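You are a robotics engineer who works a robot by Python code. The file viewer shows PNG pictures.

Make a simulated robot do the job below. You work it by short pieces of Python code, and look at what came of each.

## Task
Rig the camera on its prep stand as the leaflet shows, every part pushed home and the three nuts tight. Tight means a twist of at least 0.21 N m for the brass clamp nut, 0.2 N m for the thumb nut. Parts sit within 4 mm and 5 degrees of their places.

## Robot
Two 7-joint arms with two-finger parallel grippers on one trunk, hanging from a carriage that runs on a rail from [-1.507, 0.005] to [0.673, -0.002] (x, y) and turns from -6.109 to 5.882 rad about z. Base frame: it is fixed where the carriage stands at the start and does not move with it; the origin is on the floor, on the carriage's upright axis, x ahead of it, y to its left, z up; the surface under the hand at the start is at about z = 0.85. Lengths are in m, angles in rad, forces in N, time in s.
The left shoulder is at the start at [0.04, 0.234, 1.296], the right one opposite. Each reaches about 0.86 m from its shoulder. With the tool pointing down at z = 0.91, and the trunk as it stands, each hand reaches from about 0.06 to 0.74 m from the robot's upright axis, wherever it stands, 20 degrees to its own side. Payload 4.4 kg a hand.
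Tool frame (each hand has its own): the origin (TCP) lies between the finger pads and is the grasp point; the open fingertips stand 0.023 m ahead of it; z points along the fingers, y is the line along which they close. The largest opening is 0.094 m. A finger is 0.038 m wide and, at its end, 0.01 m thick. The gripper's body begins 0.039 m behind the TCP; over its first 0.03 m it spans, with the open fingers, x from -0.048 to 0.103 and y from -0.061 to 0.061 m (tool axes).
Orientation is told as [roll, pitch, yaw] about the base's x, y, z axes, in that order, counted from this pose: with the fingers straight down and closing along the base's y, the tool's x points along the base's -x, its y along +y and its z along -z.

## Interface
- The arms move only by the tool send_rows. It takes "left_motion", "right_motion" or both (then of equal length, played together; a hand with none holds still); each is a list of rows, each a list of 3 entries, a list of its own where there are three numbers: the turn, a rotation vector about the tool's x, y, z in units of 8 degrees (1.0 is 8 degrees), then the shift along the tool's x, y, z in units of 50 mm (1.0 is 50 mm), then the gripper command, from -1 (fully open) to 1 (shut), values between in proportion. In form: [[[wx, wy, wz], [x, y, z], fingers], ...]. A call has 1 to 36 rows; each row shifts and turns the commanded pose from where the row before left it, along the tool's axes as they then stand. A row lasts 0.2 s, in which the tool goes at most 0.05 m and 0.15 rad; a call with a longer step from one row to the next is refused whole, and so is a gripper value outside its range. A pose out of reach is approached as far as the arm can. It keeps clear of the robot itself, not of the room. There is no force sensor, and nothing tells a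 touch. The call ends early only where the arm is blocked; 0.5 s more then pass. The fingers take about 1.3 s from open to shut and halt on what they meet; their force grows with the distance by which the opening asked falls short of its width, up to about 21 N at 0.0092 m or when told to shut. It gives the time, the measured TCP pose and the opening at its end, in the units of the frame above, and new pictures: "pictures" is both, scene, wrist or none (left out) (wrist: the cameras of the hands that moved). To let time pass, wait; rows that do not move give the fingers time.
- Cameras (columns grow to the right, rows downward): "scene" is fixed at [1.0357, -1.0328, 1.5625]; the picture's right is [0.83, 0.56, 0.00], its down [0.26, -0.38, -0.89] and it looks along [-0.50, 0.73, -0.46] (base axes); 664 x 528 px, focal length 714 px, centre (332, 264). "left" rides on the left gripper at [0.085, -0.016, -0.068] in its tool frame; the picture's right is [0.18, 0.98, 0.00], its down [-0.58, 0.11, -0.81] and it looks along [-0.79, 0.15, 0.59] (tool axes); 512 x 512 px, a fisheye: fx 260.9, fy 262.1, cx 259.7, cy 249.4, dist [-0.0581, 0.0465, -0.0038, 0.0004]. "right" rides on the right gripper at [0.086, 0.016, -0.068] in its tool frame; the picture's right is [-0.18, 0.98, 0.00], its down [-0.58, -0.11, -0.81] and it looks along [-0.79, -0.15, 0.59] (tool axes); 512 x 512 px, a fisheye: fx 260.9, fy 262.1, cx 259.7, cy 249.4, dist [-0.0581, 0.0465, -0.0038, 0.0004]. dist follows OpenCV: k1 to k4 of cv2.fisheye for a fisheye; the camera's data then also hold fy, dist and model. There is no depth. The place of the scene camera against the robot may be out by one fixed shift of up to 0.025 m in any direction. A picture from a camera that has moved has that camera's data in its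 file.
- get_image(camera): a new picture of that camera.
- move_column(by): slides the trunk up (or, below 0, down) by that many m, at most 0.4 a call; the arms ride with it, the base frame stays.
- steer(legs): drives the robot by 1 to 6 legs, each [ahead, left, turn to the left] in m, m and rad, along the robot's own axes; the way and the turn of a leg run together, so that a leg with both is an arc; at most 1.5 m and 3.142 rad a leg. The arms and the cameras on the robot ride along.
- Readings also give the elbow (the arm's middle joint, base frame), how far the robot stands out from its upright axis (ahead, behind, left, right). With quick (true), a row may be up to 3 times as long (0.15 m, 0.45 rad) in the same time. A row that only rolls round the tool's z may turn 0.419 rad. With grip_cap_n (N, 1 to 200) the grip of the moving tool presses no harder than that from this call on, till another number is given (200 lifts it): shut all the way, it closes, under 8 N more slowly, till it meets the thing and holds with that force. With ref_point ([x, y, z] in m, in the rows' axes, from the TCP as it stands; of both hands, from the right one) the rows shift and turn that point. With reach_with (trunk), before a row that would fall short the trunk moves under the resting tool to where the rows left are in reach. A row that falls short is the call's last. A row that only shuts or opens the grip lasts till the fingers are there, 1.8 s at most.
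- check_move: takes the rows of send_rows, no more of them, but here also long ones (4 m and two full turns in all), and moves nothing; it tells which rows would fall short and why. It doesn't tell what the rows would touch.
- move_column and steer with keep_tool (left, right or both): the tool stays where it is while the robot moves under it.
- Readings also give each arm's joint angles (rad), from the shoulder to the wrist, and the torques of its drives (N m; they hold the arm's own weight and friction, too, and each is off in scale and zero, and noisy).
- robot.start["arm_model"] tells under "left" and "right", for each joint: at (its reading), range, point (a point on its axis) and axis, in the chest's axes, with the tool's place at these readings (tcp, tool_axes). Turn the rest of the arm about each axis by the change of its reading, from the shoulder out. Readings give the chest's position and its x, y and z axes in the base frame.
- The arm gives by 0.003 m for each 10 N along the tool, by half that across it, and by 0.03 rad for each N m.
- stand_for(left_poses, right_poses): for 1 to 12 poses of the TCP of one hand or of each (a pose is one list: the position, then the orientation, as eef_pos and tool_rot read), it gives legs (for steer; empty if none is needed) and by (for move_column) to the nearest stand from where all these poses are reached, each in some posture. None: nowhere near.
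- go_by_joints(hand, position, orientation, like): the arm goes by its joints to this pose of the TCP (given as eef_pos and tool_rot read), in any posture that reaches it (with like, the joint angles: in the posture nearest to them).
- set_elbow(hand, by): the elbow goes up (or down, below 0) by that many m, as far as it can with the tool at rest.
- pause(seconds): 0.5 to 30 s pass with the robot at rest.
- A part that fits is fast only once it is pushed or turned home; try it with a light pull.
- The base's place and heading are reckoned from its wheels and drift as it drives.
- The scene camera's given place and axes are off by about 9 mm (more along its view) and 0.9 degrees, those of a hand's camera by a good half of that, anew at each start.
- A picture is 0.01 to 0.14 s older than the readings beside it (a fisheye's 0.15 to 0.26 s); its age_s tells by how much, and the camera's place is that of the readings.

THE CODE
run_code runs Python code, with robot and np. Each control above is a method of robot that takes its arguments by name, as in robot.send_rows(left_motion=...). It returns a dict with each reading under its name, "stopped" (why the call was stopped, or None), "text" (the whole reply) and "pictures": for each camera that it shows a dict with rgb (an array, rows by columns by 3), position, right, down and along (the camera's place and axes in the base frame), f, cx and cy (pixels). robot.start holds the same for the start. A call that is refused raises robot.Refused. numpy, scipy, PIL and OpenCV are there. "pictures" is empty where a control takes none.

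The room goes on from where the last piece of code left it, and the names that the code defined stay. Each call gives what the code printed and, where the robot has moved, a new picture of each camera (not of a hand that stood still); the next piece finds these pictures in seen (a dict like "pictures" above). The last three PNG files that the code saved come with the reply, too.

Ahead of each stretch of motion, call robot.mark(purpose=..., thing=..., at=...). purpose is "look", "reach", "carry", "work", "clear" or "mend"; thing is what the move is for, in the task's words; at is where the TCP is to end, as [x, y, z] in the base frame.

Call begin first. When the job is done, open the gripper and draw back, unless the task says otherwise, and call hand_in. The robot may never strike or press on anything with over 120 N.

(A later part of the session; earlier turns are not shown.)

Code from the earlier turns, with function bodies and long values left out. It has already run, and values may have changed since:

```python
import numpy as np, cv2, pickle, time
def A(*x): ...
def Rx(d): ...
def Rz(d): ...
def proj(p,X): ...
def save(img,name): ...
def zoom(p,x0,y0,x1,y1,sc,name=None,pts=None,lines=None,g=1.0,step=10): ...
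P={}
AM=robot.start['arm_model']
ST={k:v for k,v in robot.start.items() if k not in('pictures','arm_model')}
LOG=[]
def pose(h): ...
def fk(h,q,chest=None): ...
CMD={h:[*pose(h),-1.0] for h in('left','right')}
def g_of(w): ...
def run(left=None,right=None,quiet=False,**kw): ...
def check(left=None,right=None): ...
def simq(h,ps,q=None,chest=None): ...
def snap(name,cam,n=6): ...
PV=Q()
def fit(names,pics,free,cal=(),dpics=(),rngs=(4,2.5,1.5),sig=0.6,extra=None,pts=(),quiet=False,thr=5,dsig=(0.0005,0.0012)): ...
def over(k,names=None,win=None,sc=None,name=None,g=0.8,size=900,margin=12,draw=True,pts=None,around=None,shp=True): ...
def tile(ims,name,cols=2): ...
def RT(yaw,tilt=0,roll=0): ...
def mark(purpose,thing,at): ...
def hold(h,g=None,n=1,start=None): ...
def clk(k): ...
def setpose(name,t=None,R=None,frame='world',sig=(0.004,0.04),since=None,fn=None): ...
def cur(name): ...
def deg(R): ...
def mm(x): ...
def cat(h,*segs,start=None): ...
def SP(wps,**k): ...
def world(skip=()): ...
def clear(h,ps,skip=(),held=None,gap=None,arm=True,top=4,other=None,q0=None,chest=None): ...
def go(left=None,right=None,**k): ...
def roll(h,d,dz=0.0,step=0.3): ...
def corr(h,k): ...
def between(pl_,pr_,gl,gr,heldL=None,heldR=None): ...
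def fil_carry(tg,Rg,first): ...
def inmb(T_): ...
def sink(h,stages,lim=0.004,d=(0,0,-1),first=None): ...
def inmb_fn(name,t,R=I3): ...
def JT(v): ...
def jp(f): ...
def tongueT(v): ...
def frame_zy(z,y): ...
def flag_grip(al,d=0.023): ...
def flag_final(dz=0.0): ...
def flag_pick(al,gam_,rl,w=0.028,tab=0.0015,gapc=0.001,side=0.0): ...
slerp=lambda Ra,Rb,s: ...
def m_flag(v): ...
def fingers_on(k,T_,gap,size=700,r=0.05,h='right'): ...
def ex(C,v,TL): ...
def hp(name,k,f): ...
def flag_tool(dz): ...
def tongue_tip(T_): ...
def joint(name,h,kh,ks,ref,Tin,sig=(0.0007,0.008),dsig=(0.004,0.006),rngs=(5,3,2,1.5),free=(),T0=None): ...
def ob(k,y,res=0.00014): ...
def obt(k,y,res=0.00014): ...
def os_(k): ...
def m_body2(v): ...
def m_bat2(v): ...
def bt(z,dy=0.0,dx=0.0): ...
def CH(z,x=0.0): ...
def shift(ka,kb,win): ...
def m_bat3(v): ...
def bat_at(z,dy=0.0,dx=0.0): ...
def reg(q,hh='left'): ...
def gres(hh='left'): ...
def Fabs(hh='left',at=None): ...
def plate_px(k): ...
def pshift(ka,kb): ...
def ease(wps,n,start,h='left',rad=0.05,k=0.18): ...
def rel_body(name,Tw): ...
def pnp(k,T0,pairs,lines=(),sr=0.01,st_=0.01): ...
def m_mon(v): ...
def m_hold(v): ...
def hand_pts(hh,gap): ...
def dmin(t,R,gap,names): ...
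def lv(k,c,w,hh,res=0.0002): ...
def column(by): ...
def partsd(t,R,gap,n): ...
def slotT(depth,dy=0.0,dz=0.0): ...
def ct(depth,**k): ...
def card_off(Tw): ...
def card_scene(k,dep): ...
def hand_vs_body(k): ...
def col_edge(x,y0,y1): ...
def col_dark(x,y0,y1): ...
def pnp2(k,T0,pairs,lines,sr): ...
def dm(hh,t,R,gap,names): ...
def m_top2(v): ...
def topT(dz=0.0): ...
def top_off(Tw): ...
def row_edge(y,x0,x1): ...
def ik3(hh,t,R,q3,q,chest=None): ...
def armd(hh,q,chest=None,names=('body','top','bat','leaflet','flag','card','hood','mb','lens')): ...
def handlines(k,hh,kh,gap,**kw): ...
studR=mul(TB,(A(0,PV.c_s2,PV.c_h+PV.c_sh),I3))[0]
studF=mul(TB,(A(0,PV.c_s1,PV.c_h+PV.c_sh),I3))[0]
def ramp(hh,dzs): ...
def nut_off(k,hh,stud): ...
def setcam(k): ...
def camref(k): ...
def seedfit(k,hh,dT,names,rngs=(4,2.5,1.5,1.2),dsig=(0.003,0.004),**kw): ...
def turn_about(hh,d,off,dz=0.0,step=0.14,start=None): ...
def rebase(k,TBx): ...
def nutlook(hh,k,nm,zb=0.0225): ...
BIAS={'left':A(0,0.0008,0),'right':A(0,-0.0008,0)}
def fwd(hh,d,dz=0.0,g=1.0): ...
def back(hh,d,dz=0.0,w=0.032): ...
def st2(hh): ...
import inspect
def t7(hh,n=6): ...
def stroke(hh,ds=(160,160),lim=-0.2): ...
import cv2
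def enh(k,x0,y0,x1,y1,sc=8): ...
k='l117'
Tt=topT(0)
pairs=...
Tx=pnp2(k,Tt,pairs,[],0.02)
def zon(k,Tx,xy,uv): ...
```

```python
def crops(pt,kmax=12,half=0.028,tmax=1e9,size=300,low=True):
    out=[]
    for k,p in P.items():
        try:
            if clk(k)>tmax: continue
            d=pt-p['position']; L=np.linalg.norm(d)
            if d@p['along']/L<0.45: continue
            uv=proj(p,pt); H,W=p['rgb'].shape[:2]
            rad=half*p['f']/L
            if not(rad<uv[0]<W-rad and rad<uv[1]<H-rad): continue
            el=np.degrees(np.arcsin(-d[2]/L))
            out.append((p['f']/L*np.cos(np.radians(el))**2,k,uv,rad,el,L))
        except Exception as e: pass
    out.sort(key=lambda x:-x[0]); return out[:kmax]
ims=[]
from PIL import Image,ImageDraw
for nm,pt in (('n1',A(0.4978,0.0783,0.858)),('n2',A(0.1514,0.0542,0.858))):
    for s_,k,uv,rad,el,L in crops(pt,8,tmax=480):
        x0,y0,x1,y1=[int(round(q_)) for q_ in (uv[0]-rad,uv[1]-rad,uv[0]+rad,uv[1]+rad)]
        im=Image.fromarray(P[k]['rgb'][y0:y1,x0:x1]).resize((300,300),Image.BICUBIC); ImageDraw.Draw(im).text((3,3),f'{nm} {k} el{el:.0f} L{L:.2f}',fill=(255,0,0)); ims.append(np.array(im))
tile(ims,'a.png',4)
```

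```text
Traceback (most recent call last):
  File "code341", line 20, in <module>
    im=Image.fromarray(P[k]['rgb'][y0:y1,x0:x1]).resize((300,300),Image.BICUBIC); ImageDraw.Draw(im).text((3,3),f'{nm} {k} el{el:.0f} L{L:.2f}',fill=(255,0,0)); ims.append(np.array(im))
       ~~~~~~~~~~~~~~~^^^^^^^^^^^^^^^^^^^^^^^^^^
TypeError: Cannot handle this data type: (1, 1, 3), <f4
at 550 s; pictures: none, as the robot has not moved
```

```python
ims=[]
for nm,pt in (('n1',A(0.4978,0.0783,0.858)),('n2',A(0.1514,0.0542,0.858))):
    for s_,k,uv,rad,el,L in crops(pt,8,tmax=480):
        x0,y0,x1,y1=[int(round(q_)) for q_ in (uv[0]-rad,uv[1]-rad,uv[0]+rad,uv[1]+rad)]
        im=Image.fromarray(np.clip(P[k]['rgb'][y0:y1,x0:x1],0,255).astype(np.uint8)).resize((300,300),Image.BICUBIC); ImageDraw.Draw(im).text((3,3),f'{nm} {k} el{el:.0f} L{L:.2f}',fill=(255,0,0)); ims.append(np.array(im))
tile(ims,'a.png',4)
```

```text
at 550 s; pictures: a.png
```

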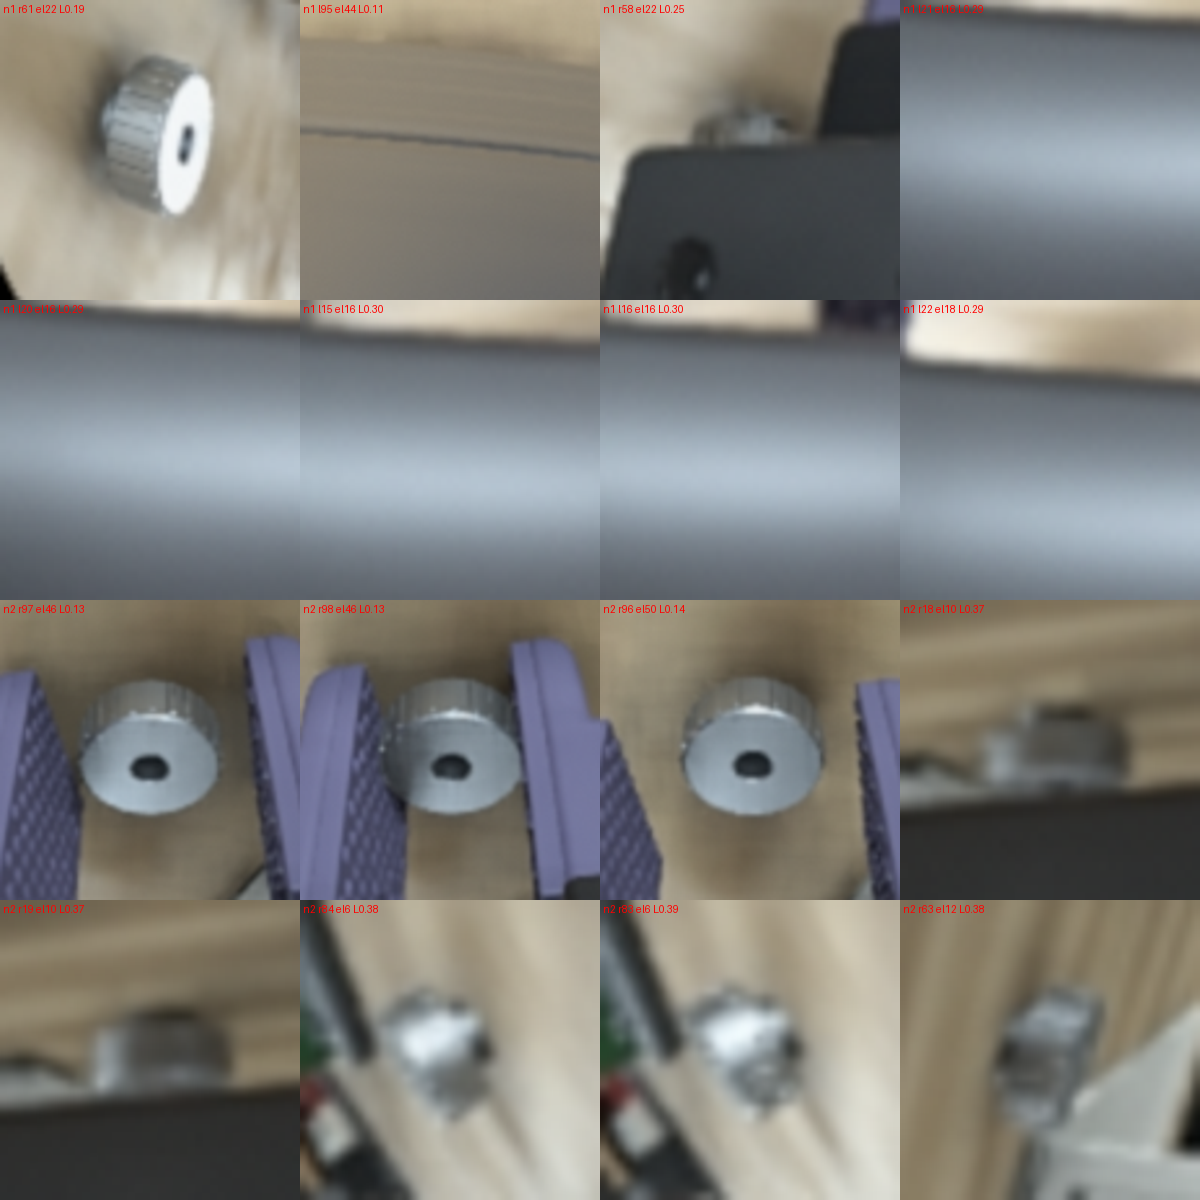

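```python
def creep(hh,n=4,d=0.6):
    t,R,g=CMD[hh]; c0=ST['clock']
    r=run(**{hh:[(t,R@Rz(d*i),g) for i in range(1,n+1)]},quiet=True)
    Rm=pose(hh)[1]
    print('dur',round(ST['clock']-c0,1),'lag',deg(Rm@CMD[hh][1].T)[2],'q7',ST[hh+'_joint angles'][6],'tau7',ST[hh+'_joint torques'][6],'gap',ST[hh+'_finger_gap'])
    return ST[hh+'_joint torques'][6]
for i in range(4): creep('left',4,0.7)
snap('l118','left')
tile([enh(k,235,182,300,222) for k in ('l117','l118')],'a.png',1)
```

```text
dur 1.0 lag 0.76 q7 1.599 tau7 -0.21 gap 0.0238
dur 1.0 lag 0.81 q7 1.559 tau7 -0.2 gap 0.0241
dur 1.0 lag 0.69 q7 1.513 tau7 -0.13 gap 0.0241
dur 1.0 lag 0.68 q7 1.471 tau7 -0.18 gap 0.0241
at 554 s; pictures: scene, left, a.png
```

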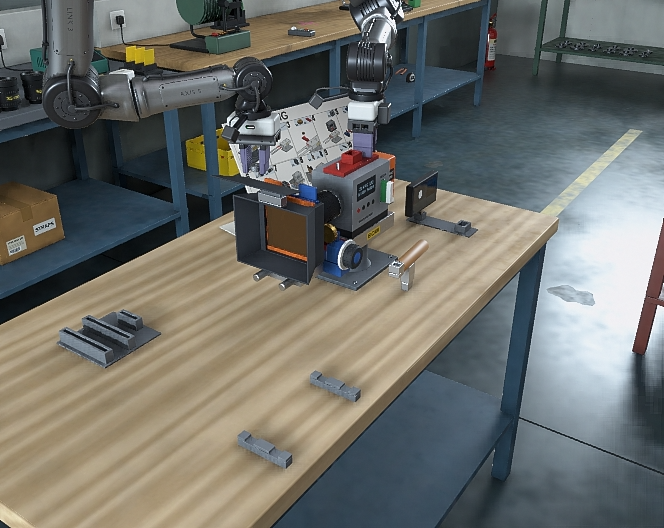

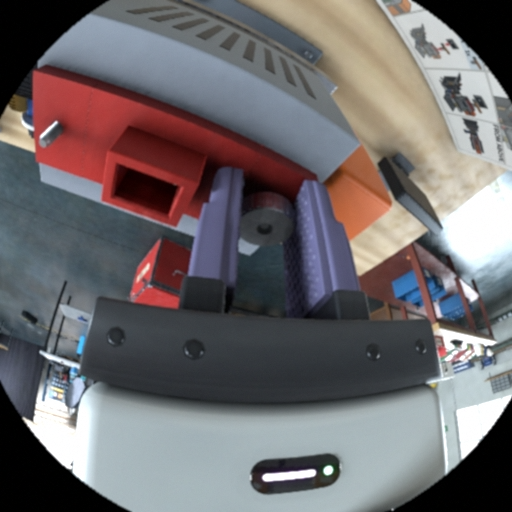

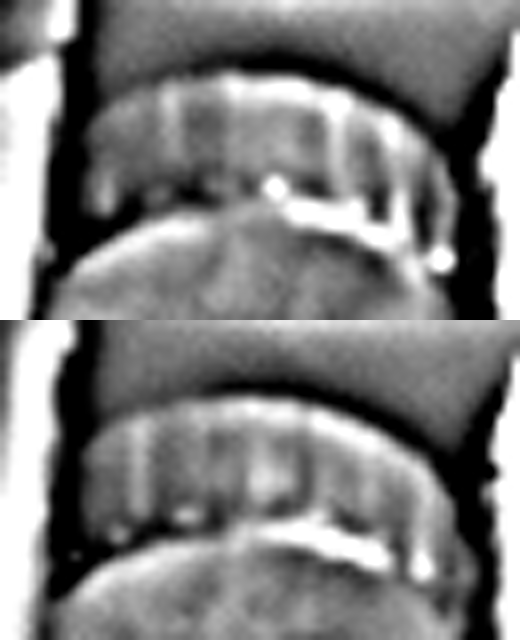

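```python
print('slow')
for i in range(3): creep('left',6,0.2)
print('one row')
for i in range(3): creep('left',1,3.0)
```

```text
slow
dur 1.5 lag 0.68 q7 1.452 tau7 -0.19 gap 0.0241
dur 1.6 lag 0.45 q7 1.431 tau7 -0.16 gap 0.0241
dur 1.2 lag 0.73 q7 1.421 tau7 -0.14 gap 0.0241
one row
dur 0.5 lag 0.63 q7 1.374 tau7 -0.11 gap 0.0239
dur 0.5 lag 0.83 q7 1.33 tau7 -0.16 gap 0.0239
dur 0.5 lag 0.27 q7 1.278 tau7 -0.19 gap 0.0238
at 559 s; pictures: scene, left
```

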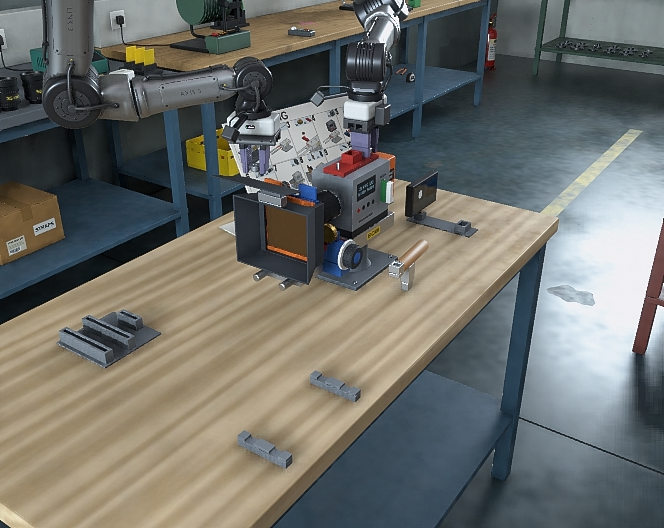

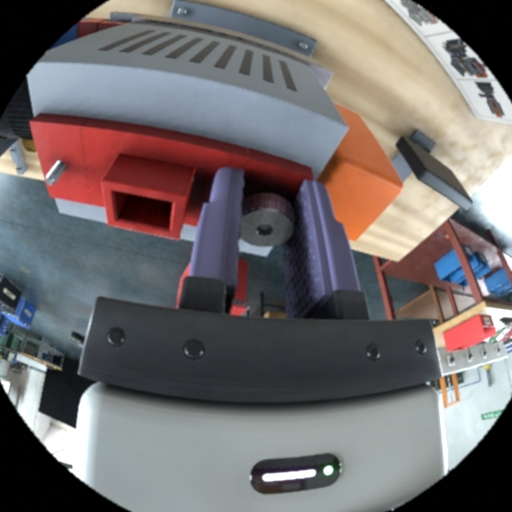

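```python
import linecache
ks=[k for k in linecache.cache if str(k).startswith('code')]
print(len(ks),ks[:3],ks[-3:])
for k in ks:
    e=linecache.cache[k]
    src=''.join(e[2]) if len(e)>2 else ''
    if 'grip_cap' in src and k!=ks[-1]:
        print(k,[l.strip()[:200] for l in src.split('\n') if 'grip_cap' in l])
for i in range(86,106):
    x=LOG[i]; print(i,x['clock'],x['left_finger_gap'],x['left_joint angles'][6],x['left_joint torques'][4:],x['left_eef_pos'],x['left_tool_rot'])
```

```text
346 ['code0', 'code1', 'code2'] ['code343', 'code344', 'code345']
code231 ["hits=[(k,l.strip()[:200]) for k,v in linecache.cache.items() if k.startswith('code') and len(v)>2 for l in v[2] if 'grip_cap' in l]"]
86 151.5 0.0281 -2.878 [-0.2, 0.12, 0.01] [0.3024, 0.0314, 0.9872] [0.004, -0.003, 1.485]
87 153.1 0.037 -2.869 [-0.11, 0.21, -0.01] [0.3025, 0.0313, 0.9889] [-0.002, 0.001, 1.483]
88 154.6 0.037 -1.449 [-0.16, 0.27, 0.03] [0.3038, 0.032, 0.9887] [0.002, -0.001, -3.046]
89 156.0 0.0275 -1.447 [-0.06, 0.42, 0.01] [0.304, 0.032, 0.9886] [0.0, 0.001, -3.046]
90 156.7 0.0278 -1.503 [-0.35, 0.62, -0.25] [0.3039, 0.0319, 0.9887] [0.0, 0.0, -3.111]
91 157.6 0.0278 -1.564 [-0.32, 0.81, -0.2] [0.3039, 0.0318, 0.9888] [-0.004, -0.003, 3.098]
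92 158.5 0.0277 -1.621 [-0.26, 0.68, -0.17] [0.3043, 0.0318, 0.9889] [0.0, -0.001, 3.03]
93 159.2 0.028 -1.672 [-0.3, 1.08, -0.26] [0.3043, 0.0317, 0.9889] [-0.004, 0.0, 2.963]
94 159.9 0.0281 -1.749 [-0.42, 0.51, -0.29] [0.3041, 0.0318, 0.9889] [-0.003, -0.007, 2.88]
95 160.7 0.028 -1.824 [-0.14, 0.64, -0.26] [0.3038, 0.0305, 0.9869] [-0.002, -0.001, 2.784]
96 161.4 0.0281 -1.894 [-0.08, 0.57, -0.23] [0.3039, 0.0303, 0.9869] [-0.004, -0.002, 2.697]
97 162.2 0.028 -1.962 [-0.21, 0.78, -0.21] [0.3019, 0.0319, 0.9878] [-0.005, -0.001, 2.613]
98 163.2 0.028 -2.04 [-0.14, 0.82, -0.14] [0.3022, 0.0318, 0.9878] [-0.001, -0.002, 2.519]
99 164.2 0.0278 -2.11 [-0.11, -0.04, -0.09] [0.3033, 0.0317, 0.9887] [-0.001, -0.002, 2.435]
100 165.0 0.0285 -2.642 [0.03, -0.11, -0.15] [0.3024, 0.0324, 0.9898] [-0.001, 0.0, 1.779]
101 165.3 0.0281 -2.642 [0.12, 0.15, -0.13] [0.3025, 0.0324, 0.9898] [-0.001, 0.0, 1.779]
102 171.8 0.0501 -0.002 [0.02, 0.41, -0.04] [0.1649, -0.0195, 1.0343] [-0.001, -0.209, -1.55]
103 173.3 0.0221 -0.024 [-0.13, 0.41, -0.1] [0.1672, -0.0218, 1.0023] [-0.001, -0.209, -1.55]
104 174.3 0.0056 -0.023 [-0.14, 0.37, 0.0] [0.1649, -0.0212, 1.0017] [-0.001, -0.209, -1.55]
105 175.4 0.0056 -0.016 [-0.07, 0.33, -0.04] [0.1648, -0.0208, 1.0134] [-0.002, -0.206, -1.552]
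at 559 s; pictures: none, as the robot has not moved
```

```python
TQ=[]
for i in range(12):
    x=creep('left',2,1.5); TQ.append(x)
    if len(TQ)>=4 and min(TQ)<=-0.25 and x>min(TQ)+0.05: break
print(np.degrees(np.arctan2(-CMD['left'][1][1,0],-CMD['left'][1][0,0])))
```

```text
dur 0.6 lag 0.58 q7 1.237 tau7 -0.16 gap 0.0237
dur 0.6 lag 0.49 q7 1.203 tau7 -0.25 gap 0.0237
dur 0.7 lag 0.68 q7 1.162 tau7 -0.25 gap 0.0237
dur 0.6 lag 0.53 q7 1.114 tau7 -0.16 gap 0.0237
-5.799999999999983
at 562 s; pictures: scene, left
```

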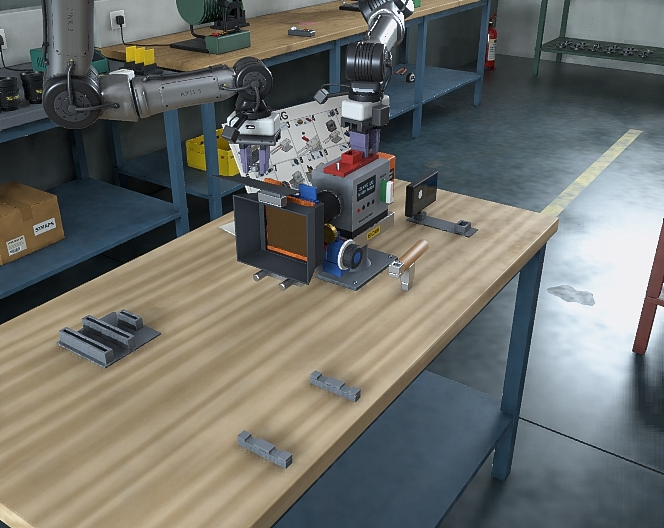

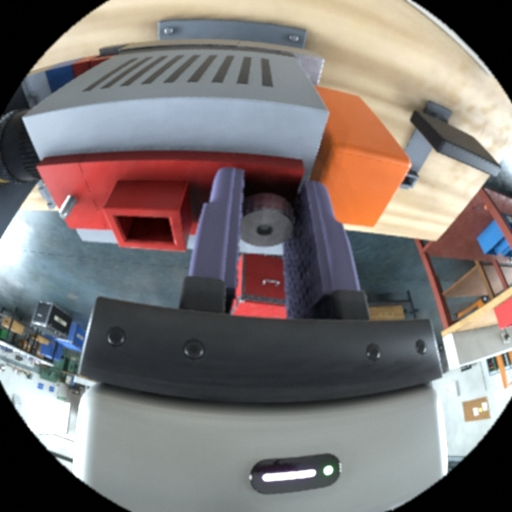

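```python
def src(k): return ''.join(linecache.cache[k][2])
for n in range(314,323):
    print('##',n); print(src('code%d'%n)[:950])
```

```text
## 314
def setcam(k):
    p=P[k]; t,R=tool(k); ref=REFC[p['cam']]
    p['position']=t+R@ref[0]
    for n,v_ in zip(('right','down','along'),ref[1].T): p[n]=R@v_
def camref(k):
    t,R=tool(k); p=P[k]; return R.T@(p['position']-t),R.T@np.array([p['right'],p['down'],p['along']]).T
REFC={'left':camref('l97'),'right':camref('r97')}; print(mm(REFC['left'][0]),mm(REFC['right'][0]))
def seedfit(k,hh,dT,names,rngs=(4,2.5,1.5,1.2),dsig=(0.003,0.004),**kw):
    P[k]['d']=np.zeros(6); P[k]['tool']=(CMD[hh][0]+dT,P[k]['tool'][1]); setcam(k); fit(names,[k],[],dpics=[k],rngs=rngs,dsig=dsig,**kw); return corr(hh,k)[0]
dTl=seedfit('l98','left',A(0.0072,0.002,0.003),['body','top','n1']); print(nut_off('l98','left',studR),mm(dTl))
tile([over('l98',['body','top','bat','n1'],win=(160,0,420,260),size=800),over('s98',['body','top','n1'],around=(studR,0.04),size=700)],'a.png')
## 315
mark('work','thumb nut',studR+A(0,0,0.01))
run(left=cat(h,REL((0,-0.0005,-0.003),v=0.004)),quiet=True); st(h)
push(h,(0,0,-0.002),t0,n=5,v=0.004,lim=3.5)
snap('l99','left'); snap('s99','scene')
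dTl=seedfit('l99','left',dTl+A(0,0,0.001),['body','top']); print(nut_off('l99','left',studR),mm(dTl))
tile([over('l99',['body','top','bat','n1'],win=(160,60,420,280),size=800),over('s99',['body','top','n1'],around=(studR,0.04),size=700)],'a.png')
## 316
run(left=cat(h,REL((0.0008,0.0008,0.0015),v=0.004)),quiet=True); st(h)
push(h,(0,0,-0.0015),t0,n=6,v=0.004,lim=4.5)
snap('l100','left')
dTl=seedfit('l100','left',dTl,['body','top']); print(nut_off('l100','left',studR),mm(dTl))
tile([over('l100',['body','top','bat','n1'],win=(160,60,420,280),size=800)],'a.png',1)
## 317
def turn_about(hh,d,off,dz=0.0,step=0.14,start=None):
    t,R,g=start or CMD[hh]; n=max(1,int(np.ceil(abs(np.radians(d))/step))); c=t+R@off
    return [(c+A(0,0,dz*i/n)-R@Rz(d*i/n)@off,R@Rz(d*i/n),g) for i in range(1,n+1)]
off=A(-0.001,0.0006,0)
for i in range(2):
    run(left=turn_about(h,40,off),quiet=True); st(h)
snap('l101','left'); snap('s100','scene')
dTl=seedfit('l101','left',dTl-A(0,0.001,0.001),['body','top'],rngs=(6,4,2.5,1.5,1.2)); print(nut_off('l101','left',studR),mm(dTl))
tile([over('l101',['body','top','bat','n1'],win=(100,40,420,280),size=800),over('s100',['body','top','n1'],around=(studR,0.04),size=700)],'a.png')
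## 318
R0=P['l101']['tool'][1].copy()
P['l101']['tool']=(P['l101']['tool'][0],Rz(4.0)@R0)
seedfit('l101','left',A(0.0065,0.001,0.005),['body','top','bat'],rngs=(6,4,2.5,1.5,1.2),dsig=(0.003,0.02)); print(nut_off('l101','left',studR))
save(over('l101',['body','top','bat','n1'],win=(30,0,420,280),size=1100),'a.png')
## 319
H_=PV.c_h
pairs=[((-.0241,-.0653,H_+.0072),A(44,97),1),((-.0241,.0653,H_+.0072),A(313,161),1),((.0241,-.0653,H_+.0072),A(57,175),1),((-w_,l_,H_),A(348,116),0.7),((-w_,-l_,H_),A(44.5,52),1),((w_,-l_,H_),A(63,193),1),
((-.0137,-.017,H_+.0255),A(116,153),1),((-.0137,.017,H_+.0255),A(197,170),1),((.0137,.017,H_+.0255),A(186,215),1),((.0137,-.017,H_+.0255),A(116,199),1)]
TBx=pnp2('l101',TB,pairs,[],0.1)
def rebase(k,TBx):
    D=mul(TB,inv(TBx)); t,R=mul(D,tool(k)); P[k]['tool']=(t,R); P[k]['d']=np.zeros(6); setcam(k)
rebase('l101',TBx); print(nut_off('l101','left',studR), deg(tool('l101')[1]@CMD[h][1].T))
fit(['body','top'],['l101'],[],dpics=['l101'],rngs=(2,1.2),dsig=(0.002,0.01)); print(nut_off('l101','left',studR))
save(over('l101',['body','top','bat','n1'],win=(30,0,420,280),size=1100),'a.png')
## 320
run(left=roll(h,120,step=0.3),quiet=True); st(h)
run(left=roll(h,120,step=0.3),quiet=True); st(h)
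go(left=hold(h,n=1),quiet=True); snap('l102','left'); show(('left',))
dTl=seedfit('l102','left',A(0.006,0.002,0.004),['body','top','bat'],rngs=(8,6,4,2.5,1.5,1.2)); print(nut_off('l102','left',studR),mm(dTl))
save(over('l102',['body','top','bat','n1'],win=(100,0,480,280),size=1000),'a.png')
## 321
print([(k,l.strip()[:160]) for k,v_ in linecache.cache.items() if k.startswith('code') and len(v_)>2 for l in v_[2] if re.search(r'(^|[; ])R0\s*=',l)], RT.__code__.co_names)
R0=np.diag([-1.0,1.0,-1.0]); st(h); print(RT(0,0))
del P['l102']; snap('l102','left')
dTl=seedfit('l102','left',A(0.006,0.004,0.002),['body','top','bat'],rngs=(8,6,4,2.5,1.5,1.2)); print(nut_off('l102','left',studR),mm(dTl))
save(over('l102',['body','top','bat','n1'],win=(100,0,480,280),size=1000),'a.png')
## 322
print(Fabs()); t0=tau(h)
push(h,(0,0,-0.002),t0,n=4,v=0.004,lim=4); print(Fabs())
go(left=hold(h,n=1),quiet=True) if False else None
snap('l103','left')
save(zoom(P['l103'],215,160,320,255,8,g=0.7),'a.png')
at 562 s; pictures: none, as the robot has not moved
```

```python
setpose('n1',studR*A(1,1,0)+A(0,0,1.0944+0.004),np.eye(3))
Wd=world(skip=('han',))
Th=cur('han'); print(Th[0],deg(Th[1]), ST['chest position'])
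gH=Th[0]+Th[1]@A(0,0.005,0.0678)
sock=topT(0)[0]+A(0,0,0.0255)
for hh,yaws in (('right',(94,-86)),('left',(94,-86))):
    for y_ in yaws:
        q=np.array(ST[hh+'_joint angles'])
        st_=CMD[hh]
        if hh=='right': st_=(A(0.3043,0.0741,1.12),RT(y_,0),0); q=ik3(hh,st_[0],st_[1],q[2],q); q=q[0] if isinstance(q,tuple) else q
        ps=cat(hh,SP([(st_[0]+A(0,0,0.06),st_[1],0),(gH+A(0,0,0.26),RT(y_,0),0),(gH,RT(y_,0),0)]),start=st_)
        try:
            o=simq(hh,ps,q=q)
            qs=o if not isinstance(o,tuple) else o[0]
            print(hh,y_,np.round(qs[-1],2),armd(hh,np.array(qs[-1])))
        except Exception as e: print(hh,y_,'err',e,type(o))
ims=[]
for s_,k,uv,rad,el,L in crops(gH-A(0,0,0.025),12,half=0.09,tmax=600):
    x0,y0,x1,y1=[int(round(q_)) for q_ in (uv[0]-rad,uv[1]-rad,uv[0]+rad,uv[1]+rad)]
    im=Image.fromarray(np.clip(P[k]['rgb'][y0:y1,x0:x1],0,255).astype(np.uint8)).resize((330,330),Image.BICUBIC); ImageDraw.Draw(im).text((3,3),f'{k} el{el:.0f} L{L:.2f}',fill=(255,0,0)); ims.append(np.array(im))
tile(ims,'a.png',4)
```

```text
[0.4461 0.1199 0.8515] [0.   0.   3.98] [-0.0008, -0.0002, 1.6051]
right 94 err setting an array element with a sequence. The requested array has an inhomogeneous shape after 1 dimensions. The detected shape was (2,) + inhomogeneous part. <class 'list'>
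right -86 err setting an array element with a sequence. The requested array has an inhomogeneous shape after 1 dimensions. The detected shape was (2,) + inhomogeneous part. <class 'list'>
left 94 err setting an array element with a sequence. The requested array has an inhomogeneous shape after 1 dimensions. The detected shape was (2,) + inhomogeneous part. <class 'list'>
left -86 err setting an array element with a sequence. The requested array has an inhomogeneous shape after 1 dimensions. The detected shape was (2,) + inhomogeneous part. <class 'list'>
at 562 s; pictures: a.png
```

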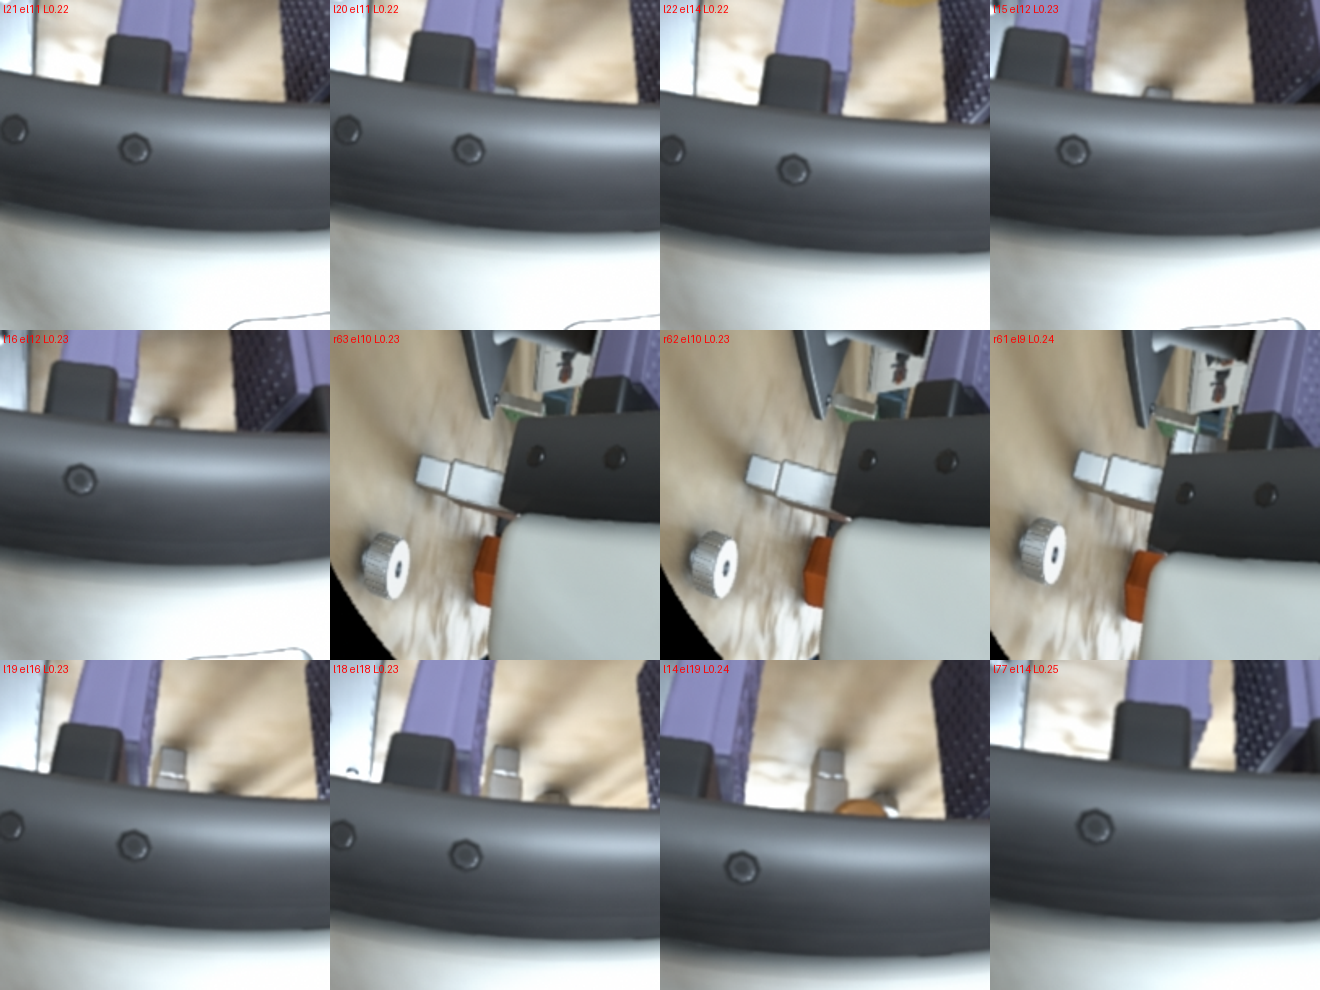

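```python
print(len(o),o[-1])
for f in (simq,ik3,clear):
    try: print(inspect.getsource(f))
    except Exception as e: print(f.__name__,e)
for hh,yaws in (('right',(94,-86)),('left',(94,-86))):
    for y_ in yaws:
        for q3 in ((-1.0,0,1.0,1.6,2.1) if hh=='right' else (-1.0,-1.6,-2.1)):
            q=np.array(ST[hh+'_joint angles']); q[6]=np.clip(q[6]+np.radians(y_-(115 if hh=='right' else -6)),-3,3)
            try:
                o=ik3(hh,gH,RT(y_,0),q3,q); q=o[0] if isinstance(o,tuple) else o
                print(hh,y_,q3,np.round(q,2),o[1:] if isinstance(o,tuple) else '',armd(hh,q))
            except Exception as e: print('err',e)
```

```text
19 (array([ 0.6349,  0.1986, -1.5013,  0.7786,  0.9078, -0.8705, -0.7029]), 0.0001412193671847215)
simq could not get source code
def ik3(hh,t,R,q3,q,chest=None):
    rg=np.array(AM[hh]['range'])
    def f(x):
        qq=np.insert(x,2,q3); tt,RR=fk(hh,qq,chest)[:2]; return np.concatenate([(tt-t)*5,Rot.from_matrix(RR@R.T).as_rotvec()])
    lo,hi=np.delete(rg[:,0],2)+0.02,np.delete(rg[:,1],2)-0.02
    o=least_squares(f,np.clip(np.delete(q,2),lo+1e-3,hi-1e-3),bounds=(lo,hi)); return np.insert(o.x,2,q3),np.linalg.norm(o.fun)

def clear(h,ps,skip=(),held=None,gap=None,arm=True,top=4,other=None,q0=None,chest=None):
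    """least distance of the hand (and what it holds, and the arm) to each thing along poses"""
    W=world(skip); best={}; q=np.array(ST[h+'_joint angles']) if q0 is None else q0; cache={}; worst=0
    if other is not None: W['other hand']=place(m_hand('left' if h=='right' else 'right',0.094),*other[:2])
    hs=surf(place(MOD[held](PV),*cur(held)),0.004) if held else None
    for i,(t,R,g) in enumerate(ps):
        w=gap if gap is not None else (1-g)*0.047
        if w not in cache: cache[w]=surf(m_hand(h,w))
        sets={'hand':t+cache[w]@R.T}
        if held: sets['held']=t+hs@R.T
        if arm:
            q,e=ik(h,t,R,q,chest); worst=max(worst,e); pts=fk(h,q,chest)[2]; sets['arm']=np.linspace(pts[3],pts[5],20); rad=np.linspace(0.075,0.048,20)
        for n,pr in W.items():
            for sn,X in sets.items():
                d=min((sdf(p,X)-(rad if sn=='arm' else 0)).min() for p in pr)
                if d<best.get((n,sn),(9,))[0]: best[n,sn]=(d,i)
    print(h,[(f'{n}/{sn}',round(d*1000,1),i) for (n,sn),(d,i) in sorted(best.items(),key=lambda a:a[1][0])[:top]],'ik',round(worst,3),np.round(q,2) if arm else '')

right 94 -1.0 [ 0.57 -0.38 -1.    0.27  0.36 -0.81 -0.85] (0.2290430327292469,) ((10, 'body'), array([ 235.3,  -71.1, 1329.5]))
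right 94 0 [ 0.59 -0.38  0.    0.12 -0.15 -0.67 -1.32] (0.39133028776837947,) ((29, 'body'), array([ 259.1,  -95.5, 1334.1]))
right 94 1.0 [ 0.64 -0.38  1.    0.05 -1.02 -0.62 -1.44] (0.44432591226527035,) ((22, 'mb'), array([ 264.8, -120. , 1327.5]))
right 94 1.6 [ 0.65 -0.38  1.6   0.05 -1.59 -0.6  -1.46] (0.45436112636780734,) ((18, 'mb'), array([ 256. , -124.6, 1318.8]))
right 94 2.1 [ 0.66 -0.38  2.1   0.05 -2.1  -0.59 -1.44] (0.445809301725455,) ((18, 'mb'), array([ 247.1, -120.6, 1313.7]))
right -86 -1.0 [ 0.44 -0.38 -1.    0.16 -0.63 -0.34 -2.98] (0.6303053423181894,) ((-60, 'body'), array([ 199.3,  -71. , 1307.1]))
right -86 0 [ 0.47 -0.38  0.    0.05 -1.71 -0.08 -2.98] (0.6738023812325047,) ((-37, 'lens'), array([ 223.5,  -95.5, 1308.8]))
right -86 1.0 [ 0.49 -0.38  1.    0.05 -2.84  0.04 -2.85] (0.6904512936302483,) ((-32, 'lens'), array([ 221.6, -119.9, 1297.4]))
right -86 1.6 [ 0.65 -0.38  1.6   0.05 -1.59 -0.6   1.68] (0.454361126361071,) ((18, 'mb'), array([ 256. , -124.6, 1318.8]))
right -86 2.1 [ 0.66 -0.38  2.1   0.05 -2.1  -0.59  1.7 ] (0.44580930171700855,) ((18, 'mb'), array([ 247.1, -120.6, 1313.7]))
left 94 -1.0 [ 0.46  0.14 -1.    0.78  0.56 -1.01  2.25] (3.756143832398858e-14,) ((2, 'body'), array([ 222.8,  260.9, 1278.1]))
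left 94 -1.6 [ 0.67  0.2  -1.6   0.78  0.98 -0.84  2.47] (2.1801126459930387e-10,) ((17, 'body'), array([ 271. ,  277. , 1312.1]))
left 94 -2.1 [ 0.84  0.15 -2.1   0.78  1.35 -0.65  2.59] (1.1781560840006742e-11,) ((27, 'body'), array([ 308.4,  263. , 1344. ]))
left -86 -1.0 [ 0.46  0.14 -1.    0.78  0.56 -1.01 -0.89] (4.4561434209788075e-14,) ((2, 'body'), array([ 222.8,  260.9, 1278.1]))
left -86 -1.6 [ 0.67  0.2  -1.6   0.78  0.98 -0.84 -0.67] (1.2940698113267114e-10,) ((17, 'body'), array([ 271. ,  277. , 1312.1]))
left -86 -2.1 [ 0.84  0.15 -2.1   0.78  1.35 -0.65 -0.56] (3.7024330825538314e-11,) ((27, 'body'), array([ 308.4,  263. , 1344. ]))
at 562 s; pictures: none, as the robot has not moved
```

```python
PV['nt_r']=0.01245; PV['nt_h']=0.010; PV['nt_hr']=0.0031
f=setpose('n2',A(0.0024,-0.0002,0.020),Rx(180),frame='right',sig=(0.002,0.003),since=clk('r100')-0.05)
fit(['n2'],['r100'],[f],rngs=(5,3,2,1.2),quiet=True); Ti=cur('n2'); print('n2 in tool',mm(Ti[0]),'BIAS',BIAS)
save(over('r100',['n2'],win=(215,150,325,260),size=700),'a.png')
off2=(Ti[0]-BIAS['right'])*A(1,1,0); print(mm(off2))
YH=225
hovR=studF+A(0,0,0.032)-RT(YH,0)@off2-A(0.0015,0.001,0.002)
# left: twist, open, lift, wait
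sL=CMD['left']; tw=roll('left',84,step=0.41)
waitL=A(0.43,0.31,1.165)
pl=cat('left',SP([(sL[0]+A(0,0,0.03),tw[-1][1],g_of(0.034)),(sL[0]+A(0.03,0.045,0.05),tw[-1][1],g_of(0.04)),(waitL,RT(-86,0),g_of(0.06))],v=0.03,rad=0.02),start=(tw[-1][0],tw[-1][1],g_of(0.034)))
pr=cat('right',SP([(CMD['right'][0]+A(0.01,0.0,0.055),RT(130,0),1),(A(0.23,0.055,1.16),RT(185,0),1),(hovR+A(0,0,0.012),RT(YH,0),1),(hovR,RT(YH,0),1)],v=0.022,rad=0.03))
print(len(pl),len(pr))
clear('left',pl,skip=('n1',),top=4)
clear('right',pr,held='n2',top=5)
sw=[(studF*A(1,1,0)+A(0,0,1.118),RT(y_,0),g_of(0.032)) for y_ in range(230,-110,-15)]
clear('right',sw,arm=False,top=5)
n0=6
prr=hold('right',n=n0)+pr; pll=pl+hold('left',n=len(prr)-len(pl),start=pl[-1])
print(between(pll,prr,0.04,0.026))
print(check(right=pr))
```

```text
n2 in tool [ 1.9 -0.4 20.5] BIAS {'left': array([0.    , 0.0008, 0.    ]), 'right': array([ 0.    , -0.0008,  0.    ])}
[1.9 0.4 0. ]
8 16
left [('body/hand', 14.8, 0), ('top/hand', 17.6, 0), ('bat/hand', 44.4, 0), ('card/hand', 70.4, 0)] ik 0.0 [ 0.87  0.98 -1.46  1.8   1.06 -1.21 -0.6 ]
right [('body/hand', 7.0, 15), ('body/held', 9.5, 15), ('top/hand', 15.1, 15), ('top/held', 22.6, 15), ('flag/arm', 49.1, 15)] ik 0.0 [ 0.39  0.08 -1.21  1.72  0.4  -1.78 -2.66]
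right [('top/hand', 0.4, 0), ('body/hand', 7.8, 0), ('lens/hand', 36.6, 1), ('n1/hand', 56.1, 1), ('card/hand', 71.7, 1)] ik 0 
between [110, 133, 158, 186, 214, 240, 266, 291, 287, 277, 265, 253, 242, 232, 223, 214, 195, 176, 158, 140, 124, 117]
None
every row is in reach
{'stopped': None, 'text': 'every row is in reach', 'every row is in reach': '', 'pictures': {}}
at 562 s; pictures: scene, a.png
```

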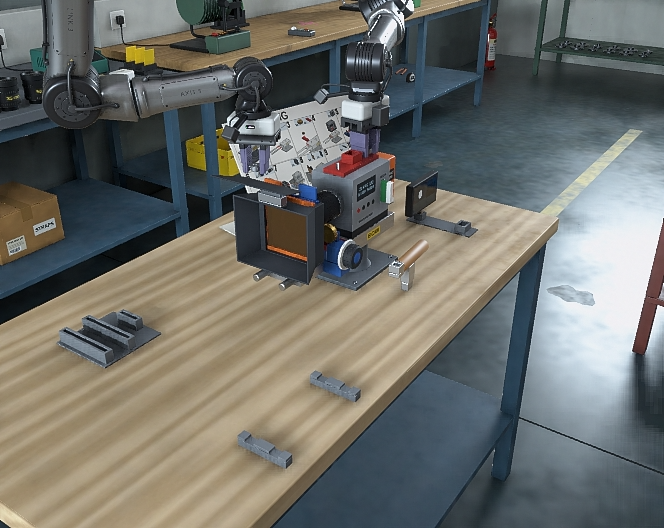

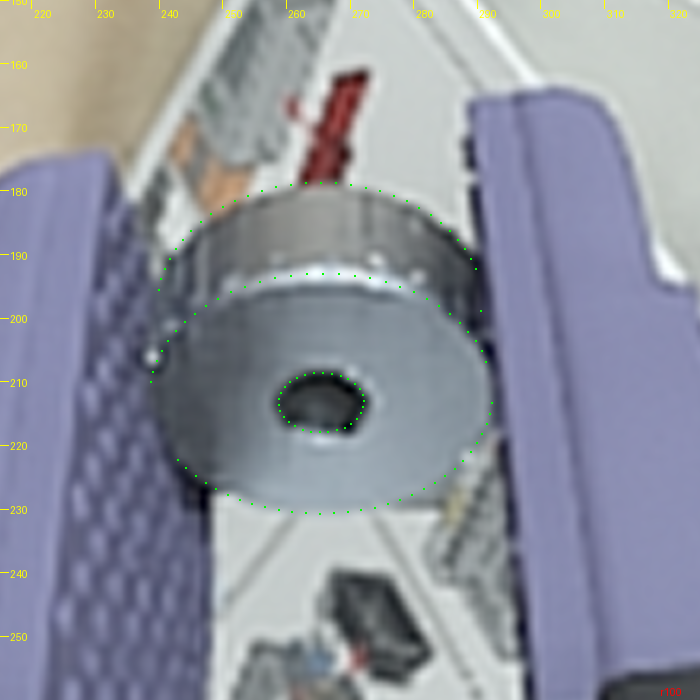

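```python
print(pose('right')[0], np.degrees(np.arctan2(-pose('right')[1][1,0],-pose('right')[1][0,0])), ST['right_joint angles'])
o=simq('right',pr)
for (t_,R_,g_),(q_,e_) in zip(pr,o): print(mm(t_),round(np.degrees(np.arctan2(-R_[1,0],-R_[0,0]))),np.round(q_,2))
print(AM['right']['range'])
print([ (k,ST[k]) for k in ST if 'allow' in k])
```

```text
[0.1355 0.0284 1.0911] 114.82074214421698 [-0.363, 0.035, -0.906, 1.941, -0.262, -1.681, -1.159]
[ 138.9   28.  1111.6] 121 [-0.33  0.04 -0.94  1.99 -0.24 -1.75 -1.24]
[ 142.9   28.  1133. ] 127 [-0.3   0.05 -0.97  2.05 -0.22 -1.83 -1.32]
[ 150.3   29.7 1145.6] 133 [-0.25  0.05 -0.99  2.07 -0.19 -1.88 -1.41]
[ 161.7   33.3 1147.9] 141 [-0.2   0.06 -1.01  2.06 -0.14 -1.9  -1.5 ]
[ 172.6   36.8 1149.9] 148 [-0.14  0.06 -1.03  2.04 -0.1  -1.92 -1.59]
[ 184.1   40.4 1151.9] 155 [-0.09  0.06 -1.04  2.02 -0.05 -1.93 -1.68]
[ 195.5   44.1 1153.9] 163 [-0.03  0.06 -1.06  2.01  0.   -1.94 -1.78]
[ 207.    47.7 1155.9] 170 [ 0.02  0.07 -1.08  1.99  0.05 -1.94 -1.87]
[ 218.5   51.4 1158. ] 178 [ 0.08  0.07 -1.1   1.97  0.11 -1.94 -1.97]
[ 230.3   54.9 1159.4] -175 [ 0.13  0.07 -1.11  1.94  0.16 -1.93 -2.07]
[ 243.2   58.2 1158.2] -168 [ 0.18  0.07 -1.13  1.91  0.21 -1.92 -2.17]
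[ 255.7   61.2 1156.5] -161 [ 0.23  0.07 -1.14  1.88  0.25 -1.9  -2.27]
[ 268.9   64.3 1154.6] -153 [ 0.28  0.07 -1.16  1.84  0.3  -1.88 -2.38]
[ 282.1   67.5 1152.8] -146 [ 0.33  0.08 -1.18  1.8   0.35 -1.85 -2.49]
[ 295.    70.6 1150.7] -138 [ 0.38  0.07 -1.2   1.77  0.39 -1.82 -2.6 ]
[ 301.2   72.1 1138.2] -135 [ 0.39  0.08 -1.21  1.72  0.4  -1.78 -2.66]
[[-1.15192, 2.96706], [-0.40143, 2.56563], [-2.56563, 2.56563], [0.03491, 2.51327], [-2.86234, 2.86234], [-2.00713, 2.00713], [-3.00197, 3.00197]]
[("left joints allow a turn about the tool's z of", [4.887, -3.142]), ("right joints allow a turn about the tool's z of", [0.698, -3.665])]
at 562 s; pictures: none, as the robot has not moved
```

```python
last=None
for i,x in enumerate(LOG):
    q_=x['right_joint angles']
    if last is None or abs(q_[6]-last)>0.15:
        if i>280:
            tt,RR=fk('right',np.array(q_),(A(*x['chest position']),np.array(x['chest axes']).T))[:2] if False else fk('right',np.array(q_))[:2]
            print(i,x['clock'],x['right_eef_pos'],np.round(np.degrees(x['right_tool_rot'])),q_,'fk yaw',round(np.degrees(np.arctan2(-RR[1,0],-RR[0,0]))),x.get("right joints allow a turn about the tool's z of"))
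        last=q_[6]
print(AM['right']['axis'][6] if 'axis' in AM['right'] else AM['right'].keys(), AM['left']['axis'][6] if 'axis' in AM['left'] else '')
for yh in (225,260):
    pr_=cat('right',SP([(CMD['right'][0]+A(0.01,0.0,0.055),RT(130,0),1),(A(0.23,0.055,1.16),RT(185,0),1),(hovR,RT(yh,0),1)],v=0.05,wv=0.149,rad=0.03))
    print(yh,len(pr_)); check(right=pr_)
for yh in (115,170,225):
    pr_=[(A(0.2,0.04,1.16),RT((115+yh)/2,0),1),(hovR,RT(yh,0),1)]+[(hovR,RT(yh-d_,0),1) for d_ in range(20,341,20)]
    print(yh); check(right=pr_)
```

```text
344 467.2 [0.1529, 0.0499, 0.9271] [  0.  -0. 110.] [-0.302, -0.03, -0.867, 1.672, -0.241, -1.499, -1.065] fk yaw 110 [0.524, -3.491]
[0.0, 0.0, -1.0] [0.0, 0.0, 1.0]
225 13
every row is in reach
260 18
right hand would fall short: row 16, 17, 18 (row 16: the arm would meet the other arm; short by 0.004 m and 0.052 rad; the last pose is in reach with the trunk moved by -0.15 m; with reach_with the robot looks for a place from which the rows are in reach)
115
right hand would fall short: row 11, 12, 13, 14, 15, 16, 17, 18, 19 (row 11: the arm would meet the robot's body; short by 0.0 m and 0.262 rad; another posture of the arm reaches the last pose; with reach_with the robot looks for a place from which the rows are in reach)
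170
right hand would fall short: row 14, 15, 16, 17, 18, 19 (row 14: the arm would meet the robot's body; short by 0.0 m and 0.349 rad; another posture of the arm reaches the last pose; with reach_with the robot looks for a place from which the rows are in reach)
225
right hand would fall short: row 16, 17, 18, 19 (row 16: the arm would meet the robot's body; short by 0.0 m and 0.087 rad; another posture of the arm reaches the last pose; with reach_with the robot looks for a place from which the rows are in reach)
at 562 s; pictures: scene
```

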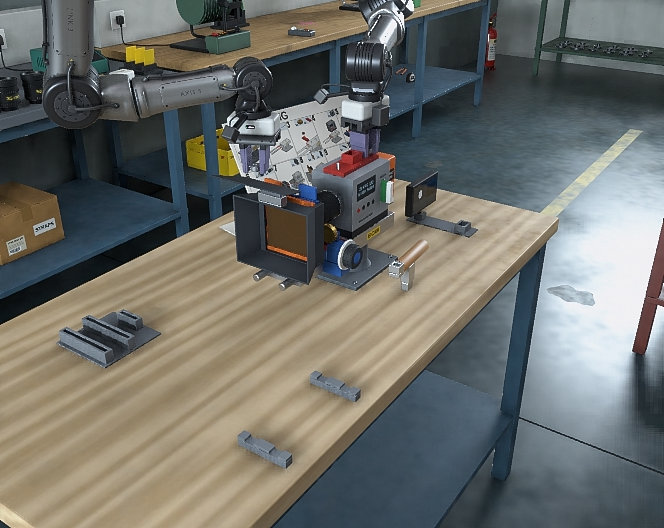

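```python
mark('work','thumb nut',CMD['left'][0])
r=run(left=roll('left',84,step=0.41),quiet=True); st2('left')
mark('clear','thumb nut',waitL)
run(left=hold('left',g_of(0.034)),quiet=True); st2('left')
pl=cat('left',SP([(CMD['left'][0]+A(0,0,0.03),CMD['left'][1],g_of(0.034)),(CMD['left'][0]+A(0.03,0.045,0.05),CMD['left'][1],g_of(0.04)),(waitL,RT(-86,0),g_of(0.06))],v=0.025,rad=0.02))
prr=hold('right',n=3)+pr; pll=pl+hold('left',n=len(prr)-len(pl),start=pl[-1])
between(pll,prr,0.04,0.026)
mark('carry','thumb nut',hovR)
r=go(left=pll,right=prr); st2('right')
snap('r101','right'); snap('s104','scene'); snap('l119','left')
dTr=seedfit('r101','right',A(0.0015,0.001,0.002),['body','top'],rngs=(8,6,4,2.5,1.5,1.2)); print(mm(dTr))
save(over('r101',['body','top','n2','n1'],win=(60,20,460,280),size=1200),'a.png')
save(zoom(P['s104'],300,110,410,200,8),'b.png')
```

```text
[ 303.9  175.1 1118. ] err [ 6.6 -1.3  1.4] [ 0.06 -0.11  0.48] q7 -0.171 q3 -1.599 tau7 -0.2 gap 0.0239 t 563.1
[ 301.2  173.2 1118.1] err [ 3.9 -3.2  1.5] [-0.34  0.23  0.13] q7 -0.178 q3 -1.599 tau7 -0.02 gap 0.0336 t 564.0
between [109, 126, 150, 171, 193, 213, 229, 242, 253, 242, 232, 223, 214, 195, 176, 158, 140, 124, 117]
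t 568.3 chest [-0.0002, -0.0, 1.6052]
left pos [0.4328 0.3104 1.166 ] err mm [2.8 0.4 1. ] deg [-0.3   0.15 -0.06] gap 0.0597 
   q [0.888, 0.977, -1.478, 1.796, 1.082, -1.203, -0.606] tau [14.62, 7.73, 10.62, 1.92, -0.06, 0.13, -0.01] elbow [0.2239, 0.5293, 1.4591]
right pos [0.3031 0.0706 1.1399] err mm [ 1.9 -1.5  1.7] deg [ 0.12  0.12 -0.28] gap 0.0239 
   q [0.478, 0.106, -1.304, 1.728, 0.497, -1.738, -2.564] tau [10.87, -4.79, 4.52, 6.26, -0.07, -0.04, 0.03] elbow [0.222, -0.2452, 1.2783]
[ 303.1   70.6 1139.9] err [ 1.9 -1.5  1.7] [ 0.12  0.12 -0.28] q7 -2.564 q3 -1.304 tau7 0.03 gap 0.0239 t 568.3

r101 [ 0.3 -0.3  1.5  0.  -2.7 -3.5]; n {'r101': 154} rms 0.48
[1.8 0.7 3.5]
at 568 s; pictures: scene, right, left, a.png, b.png
```

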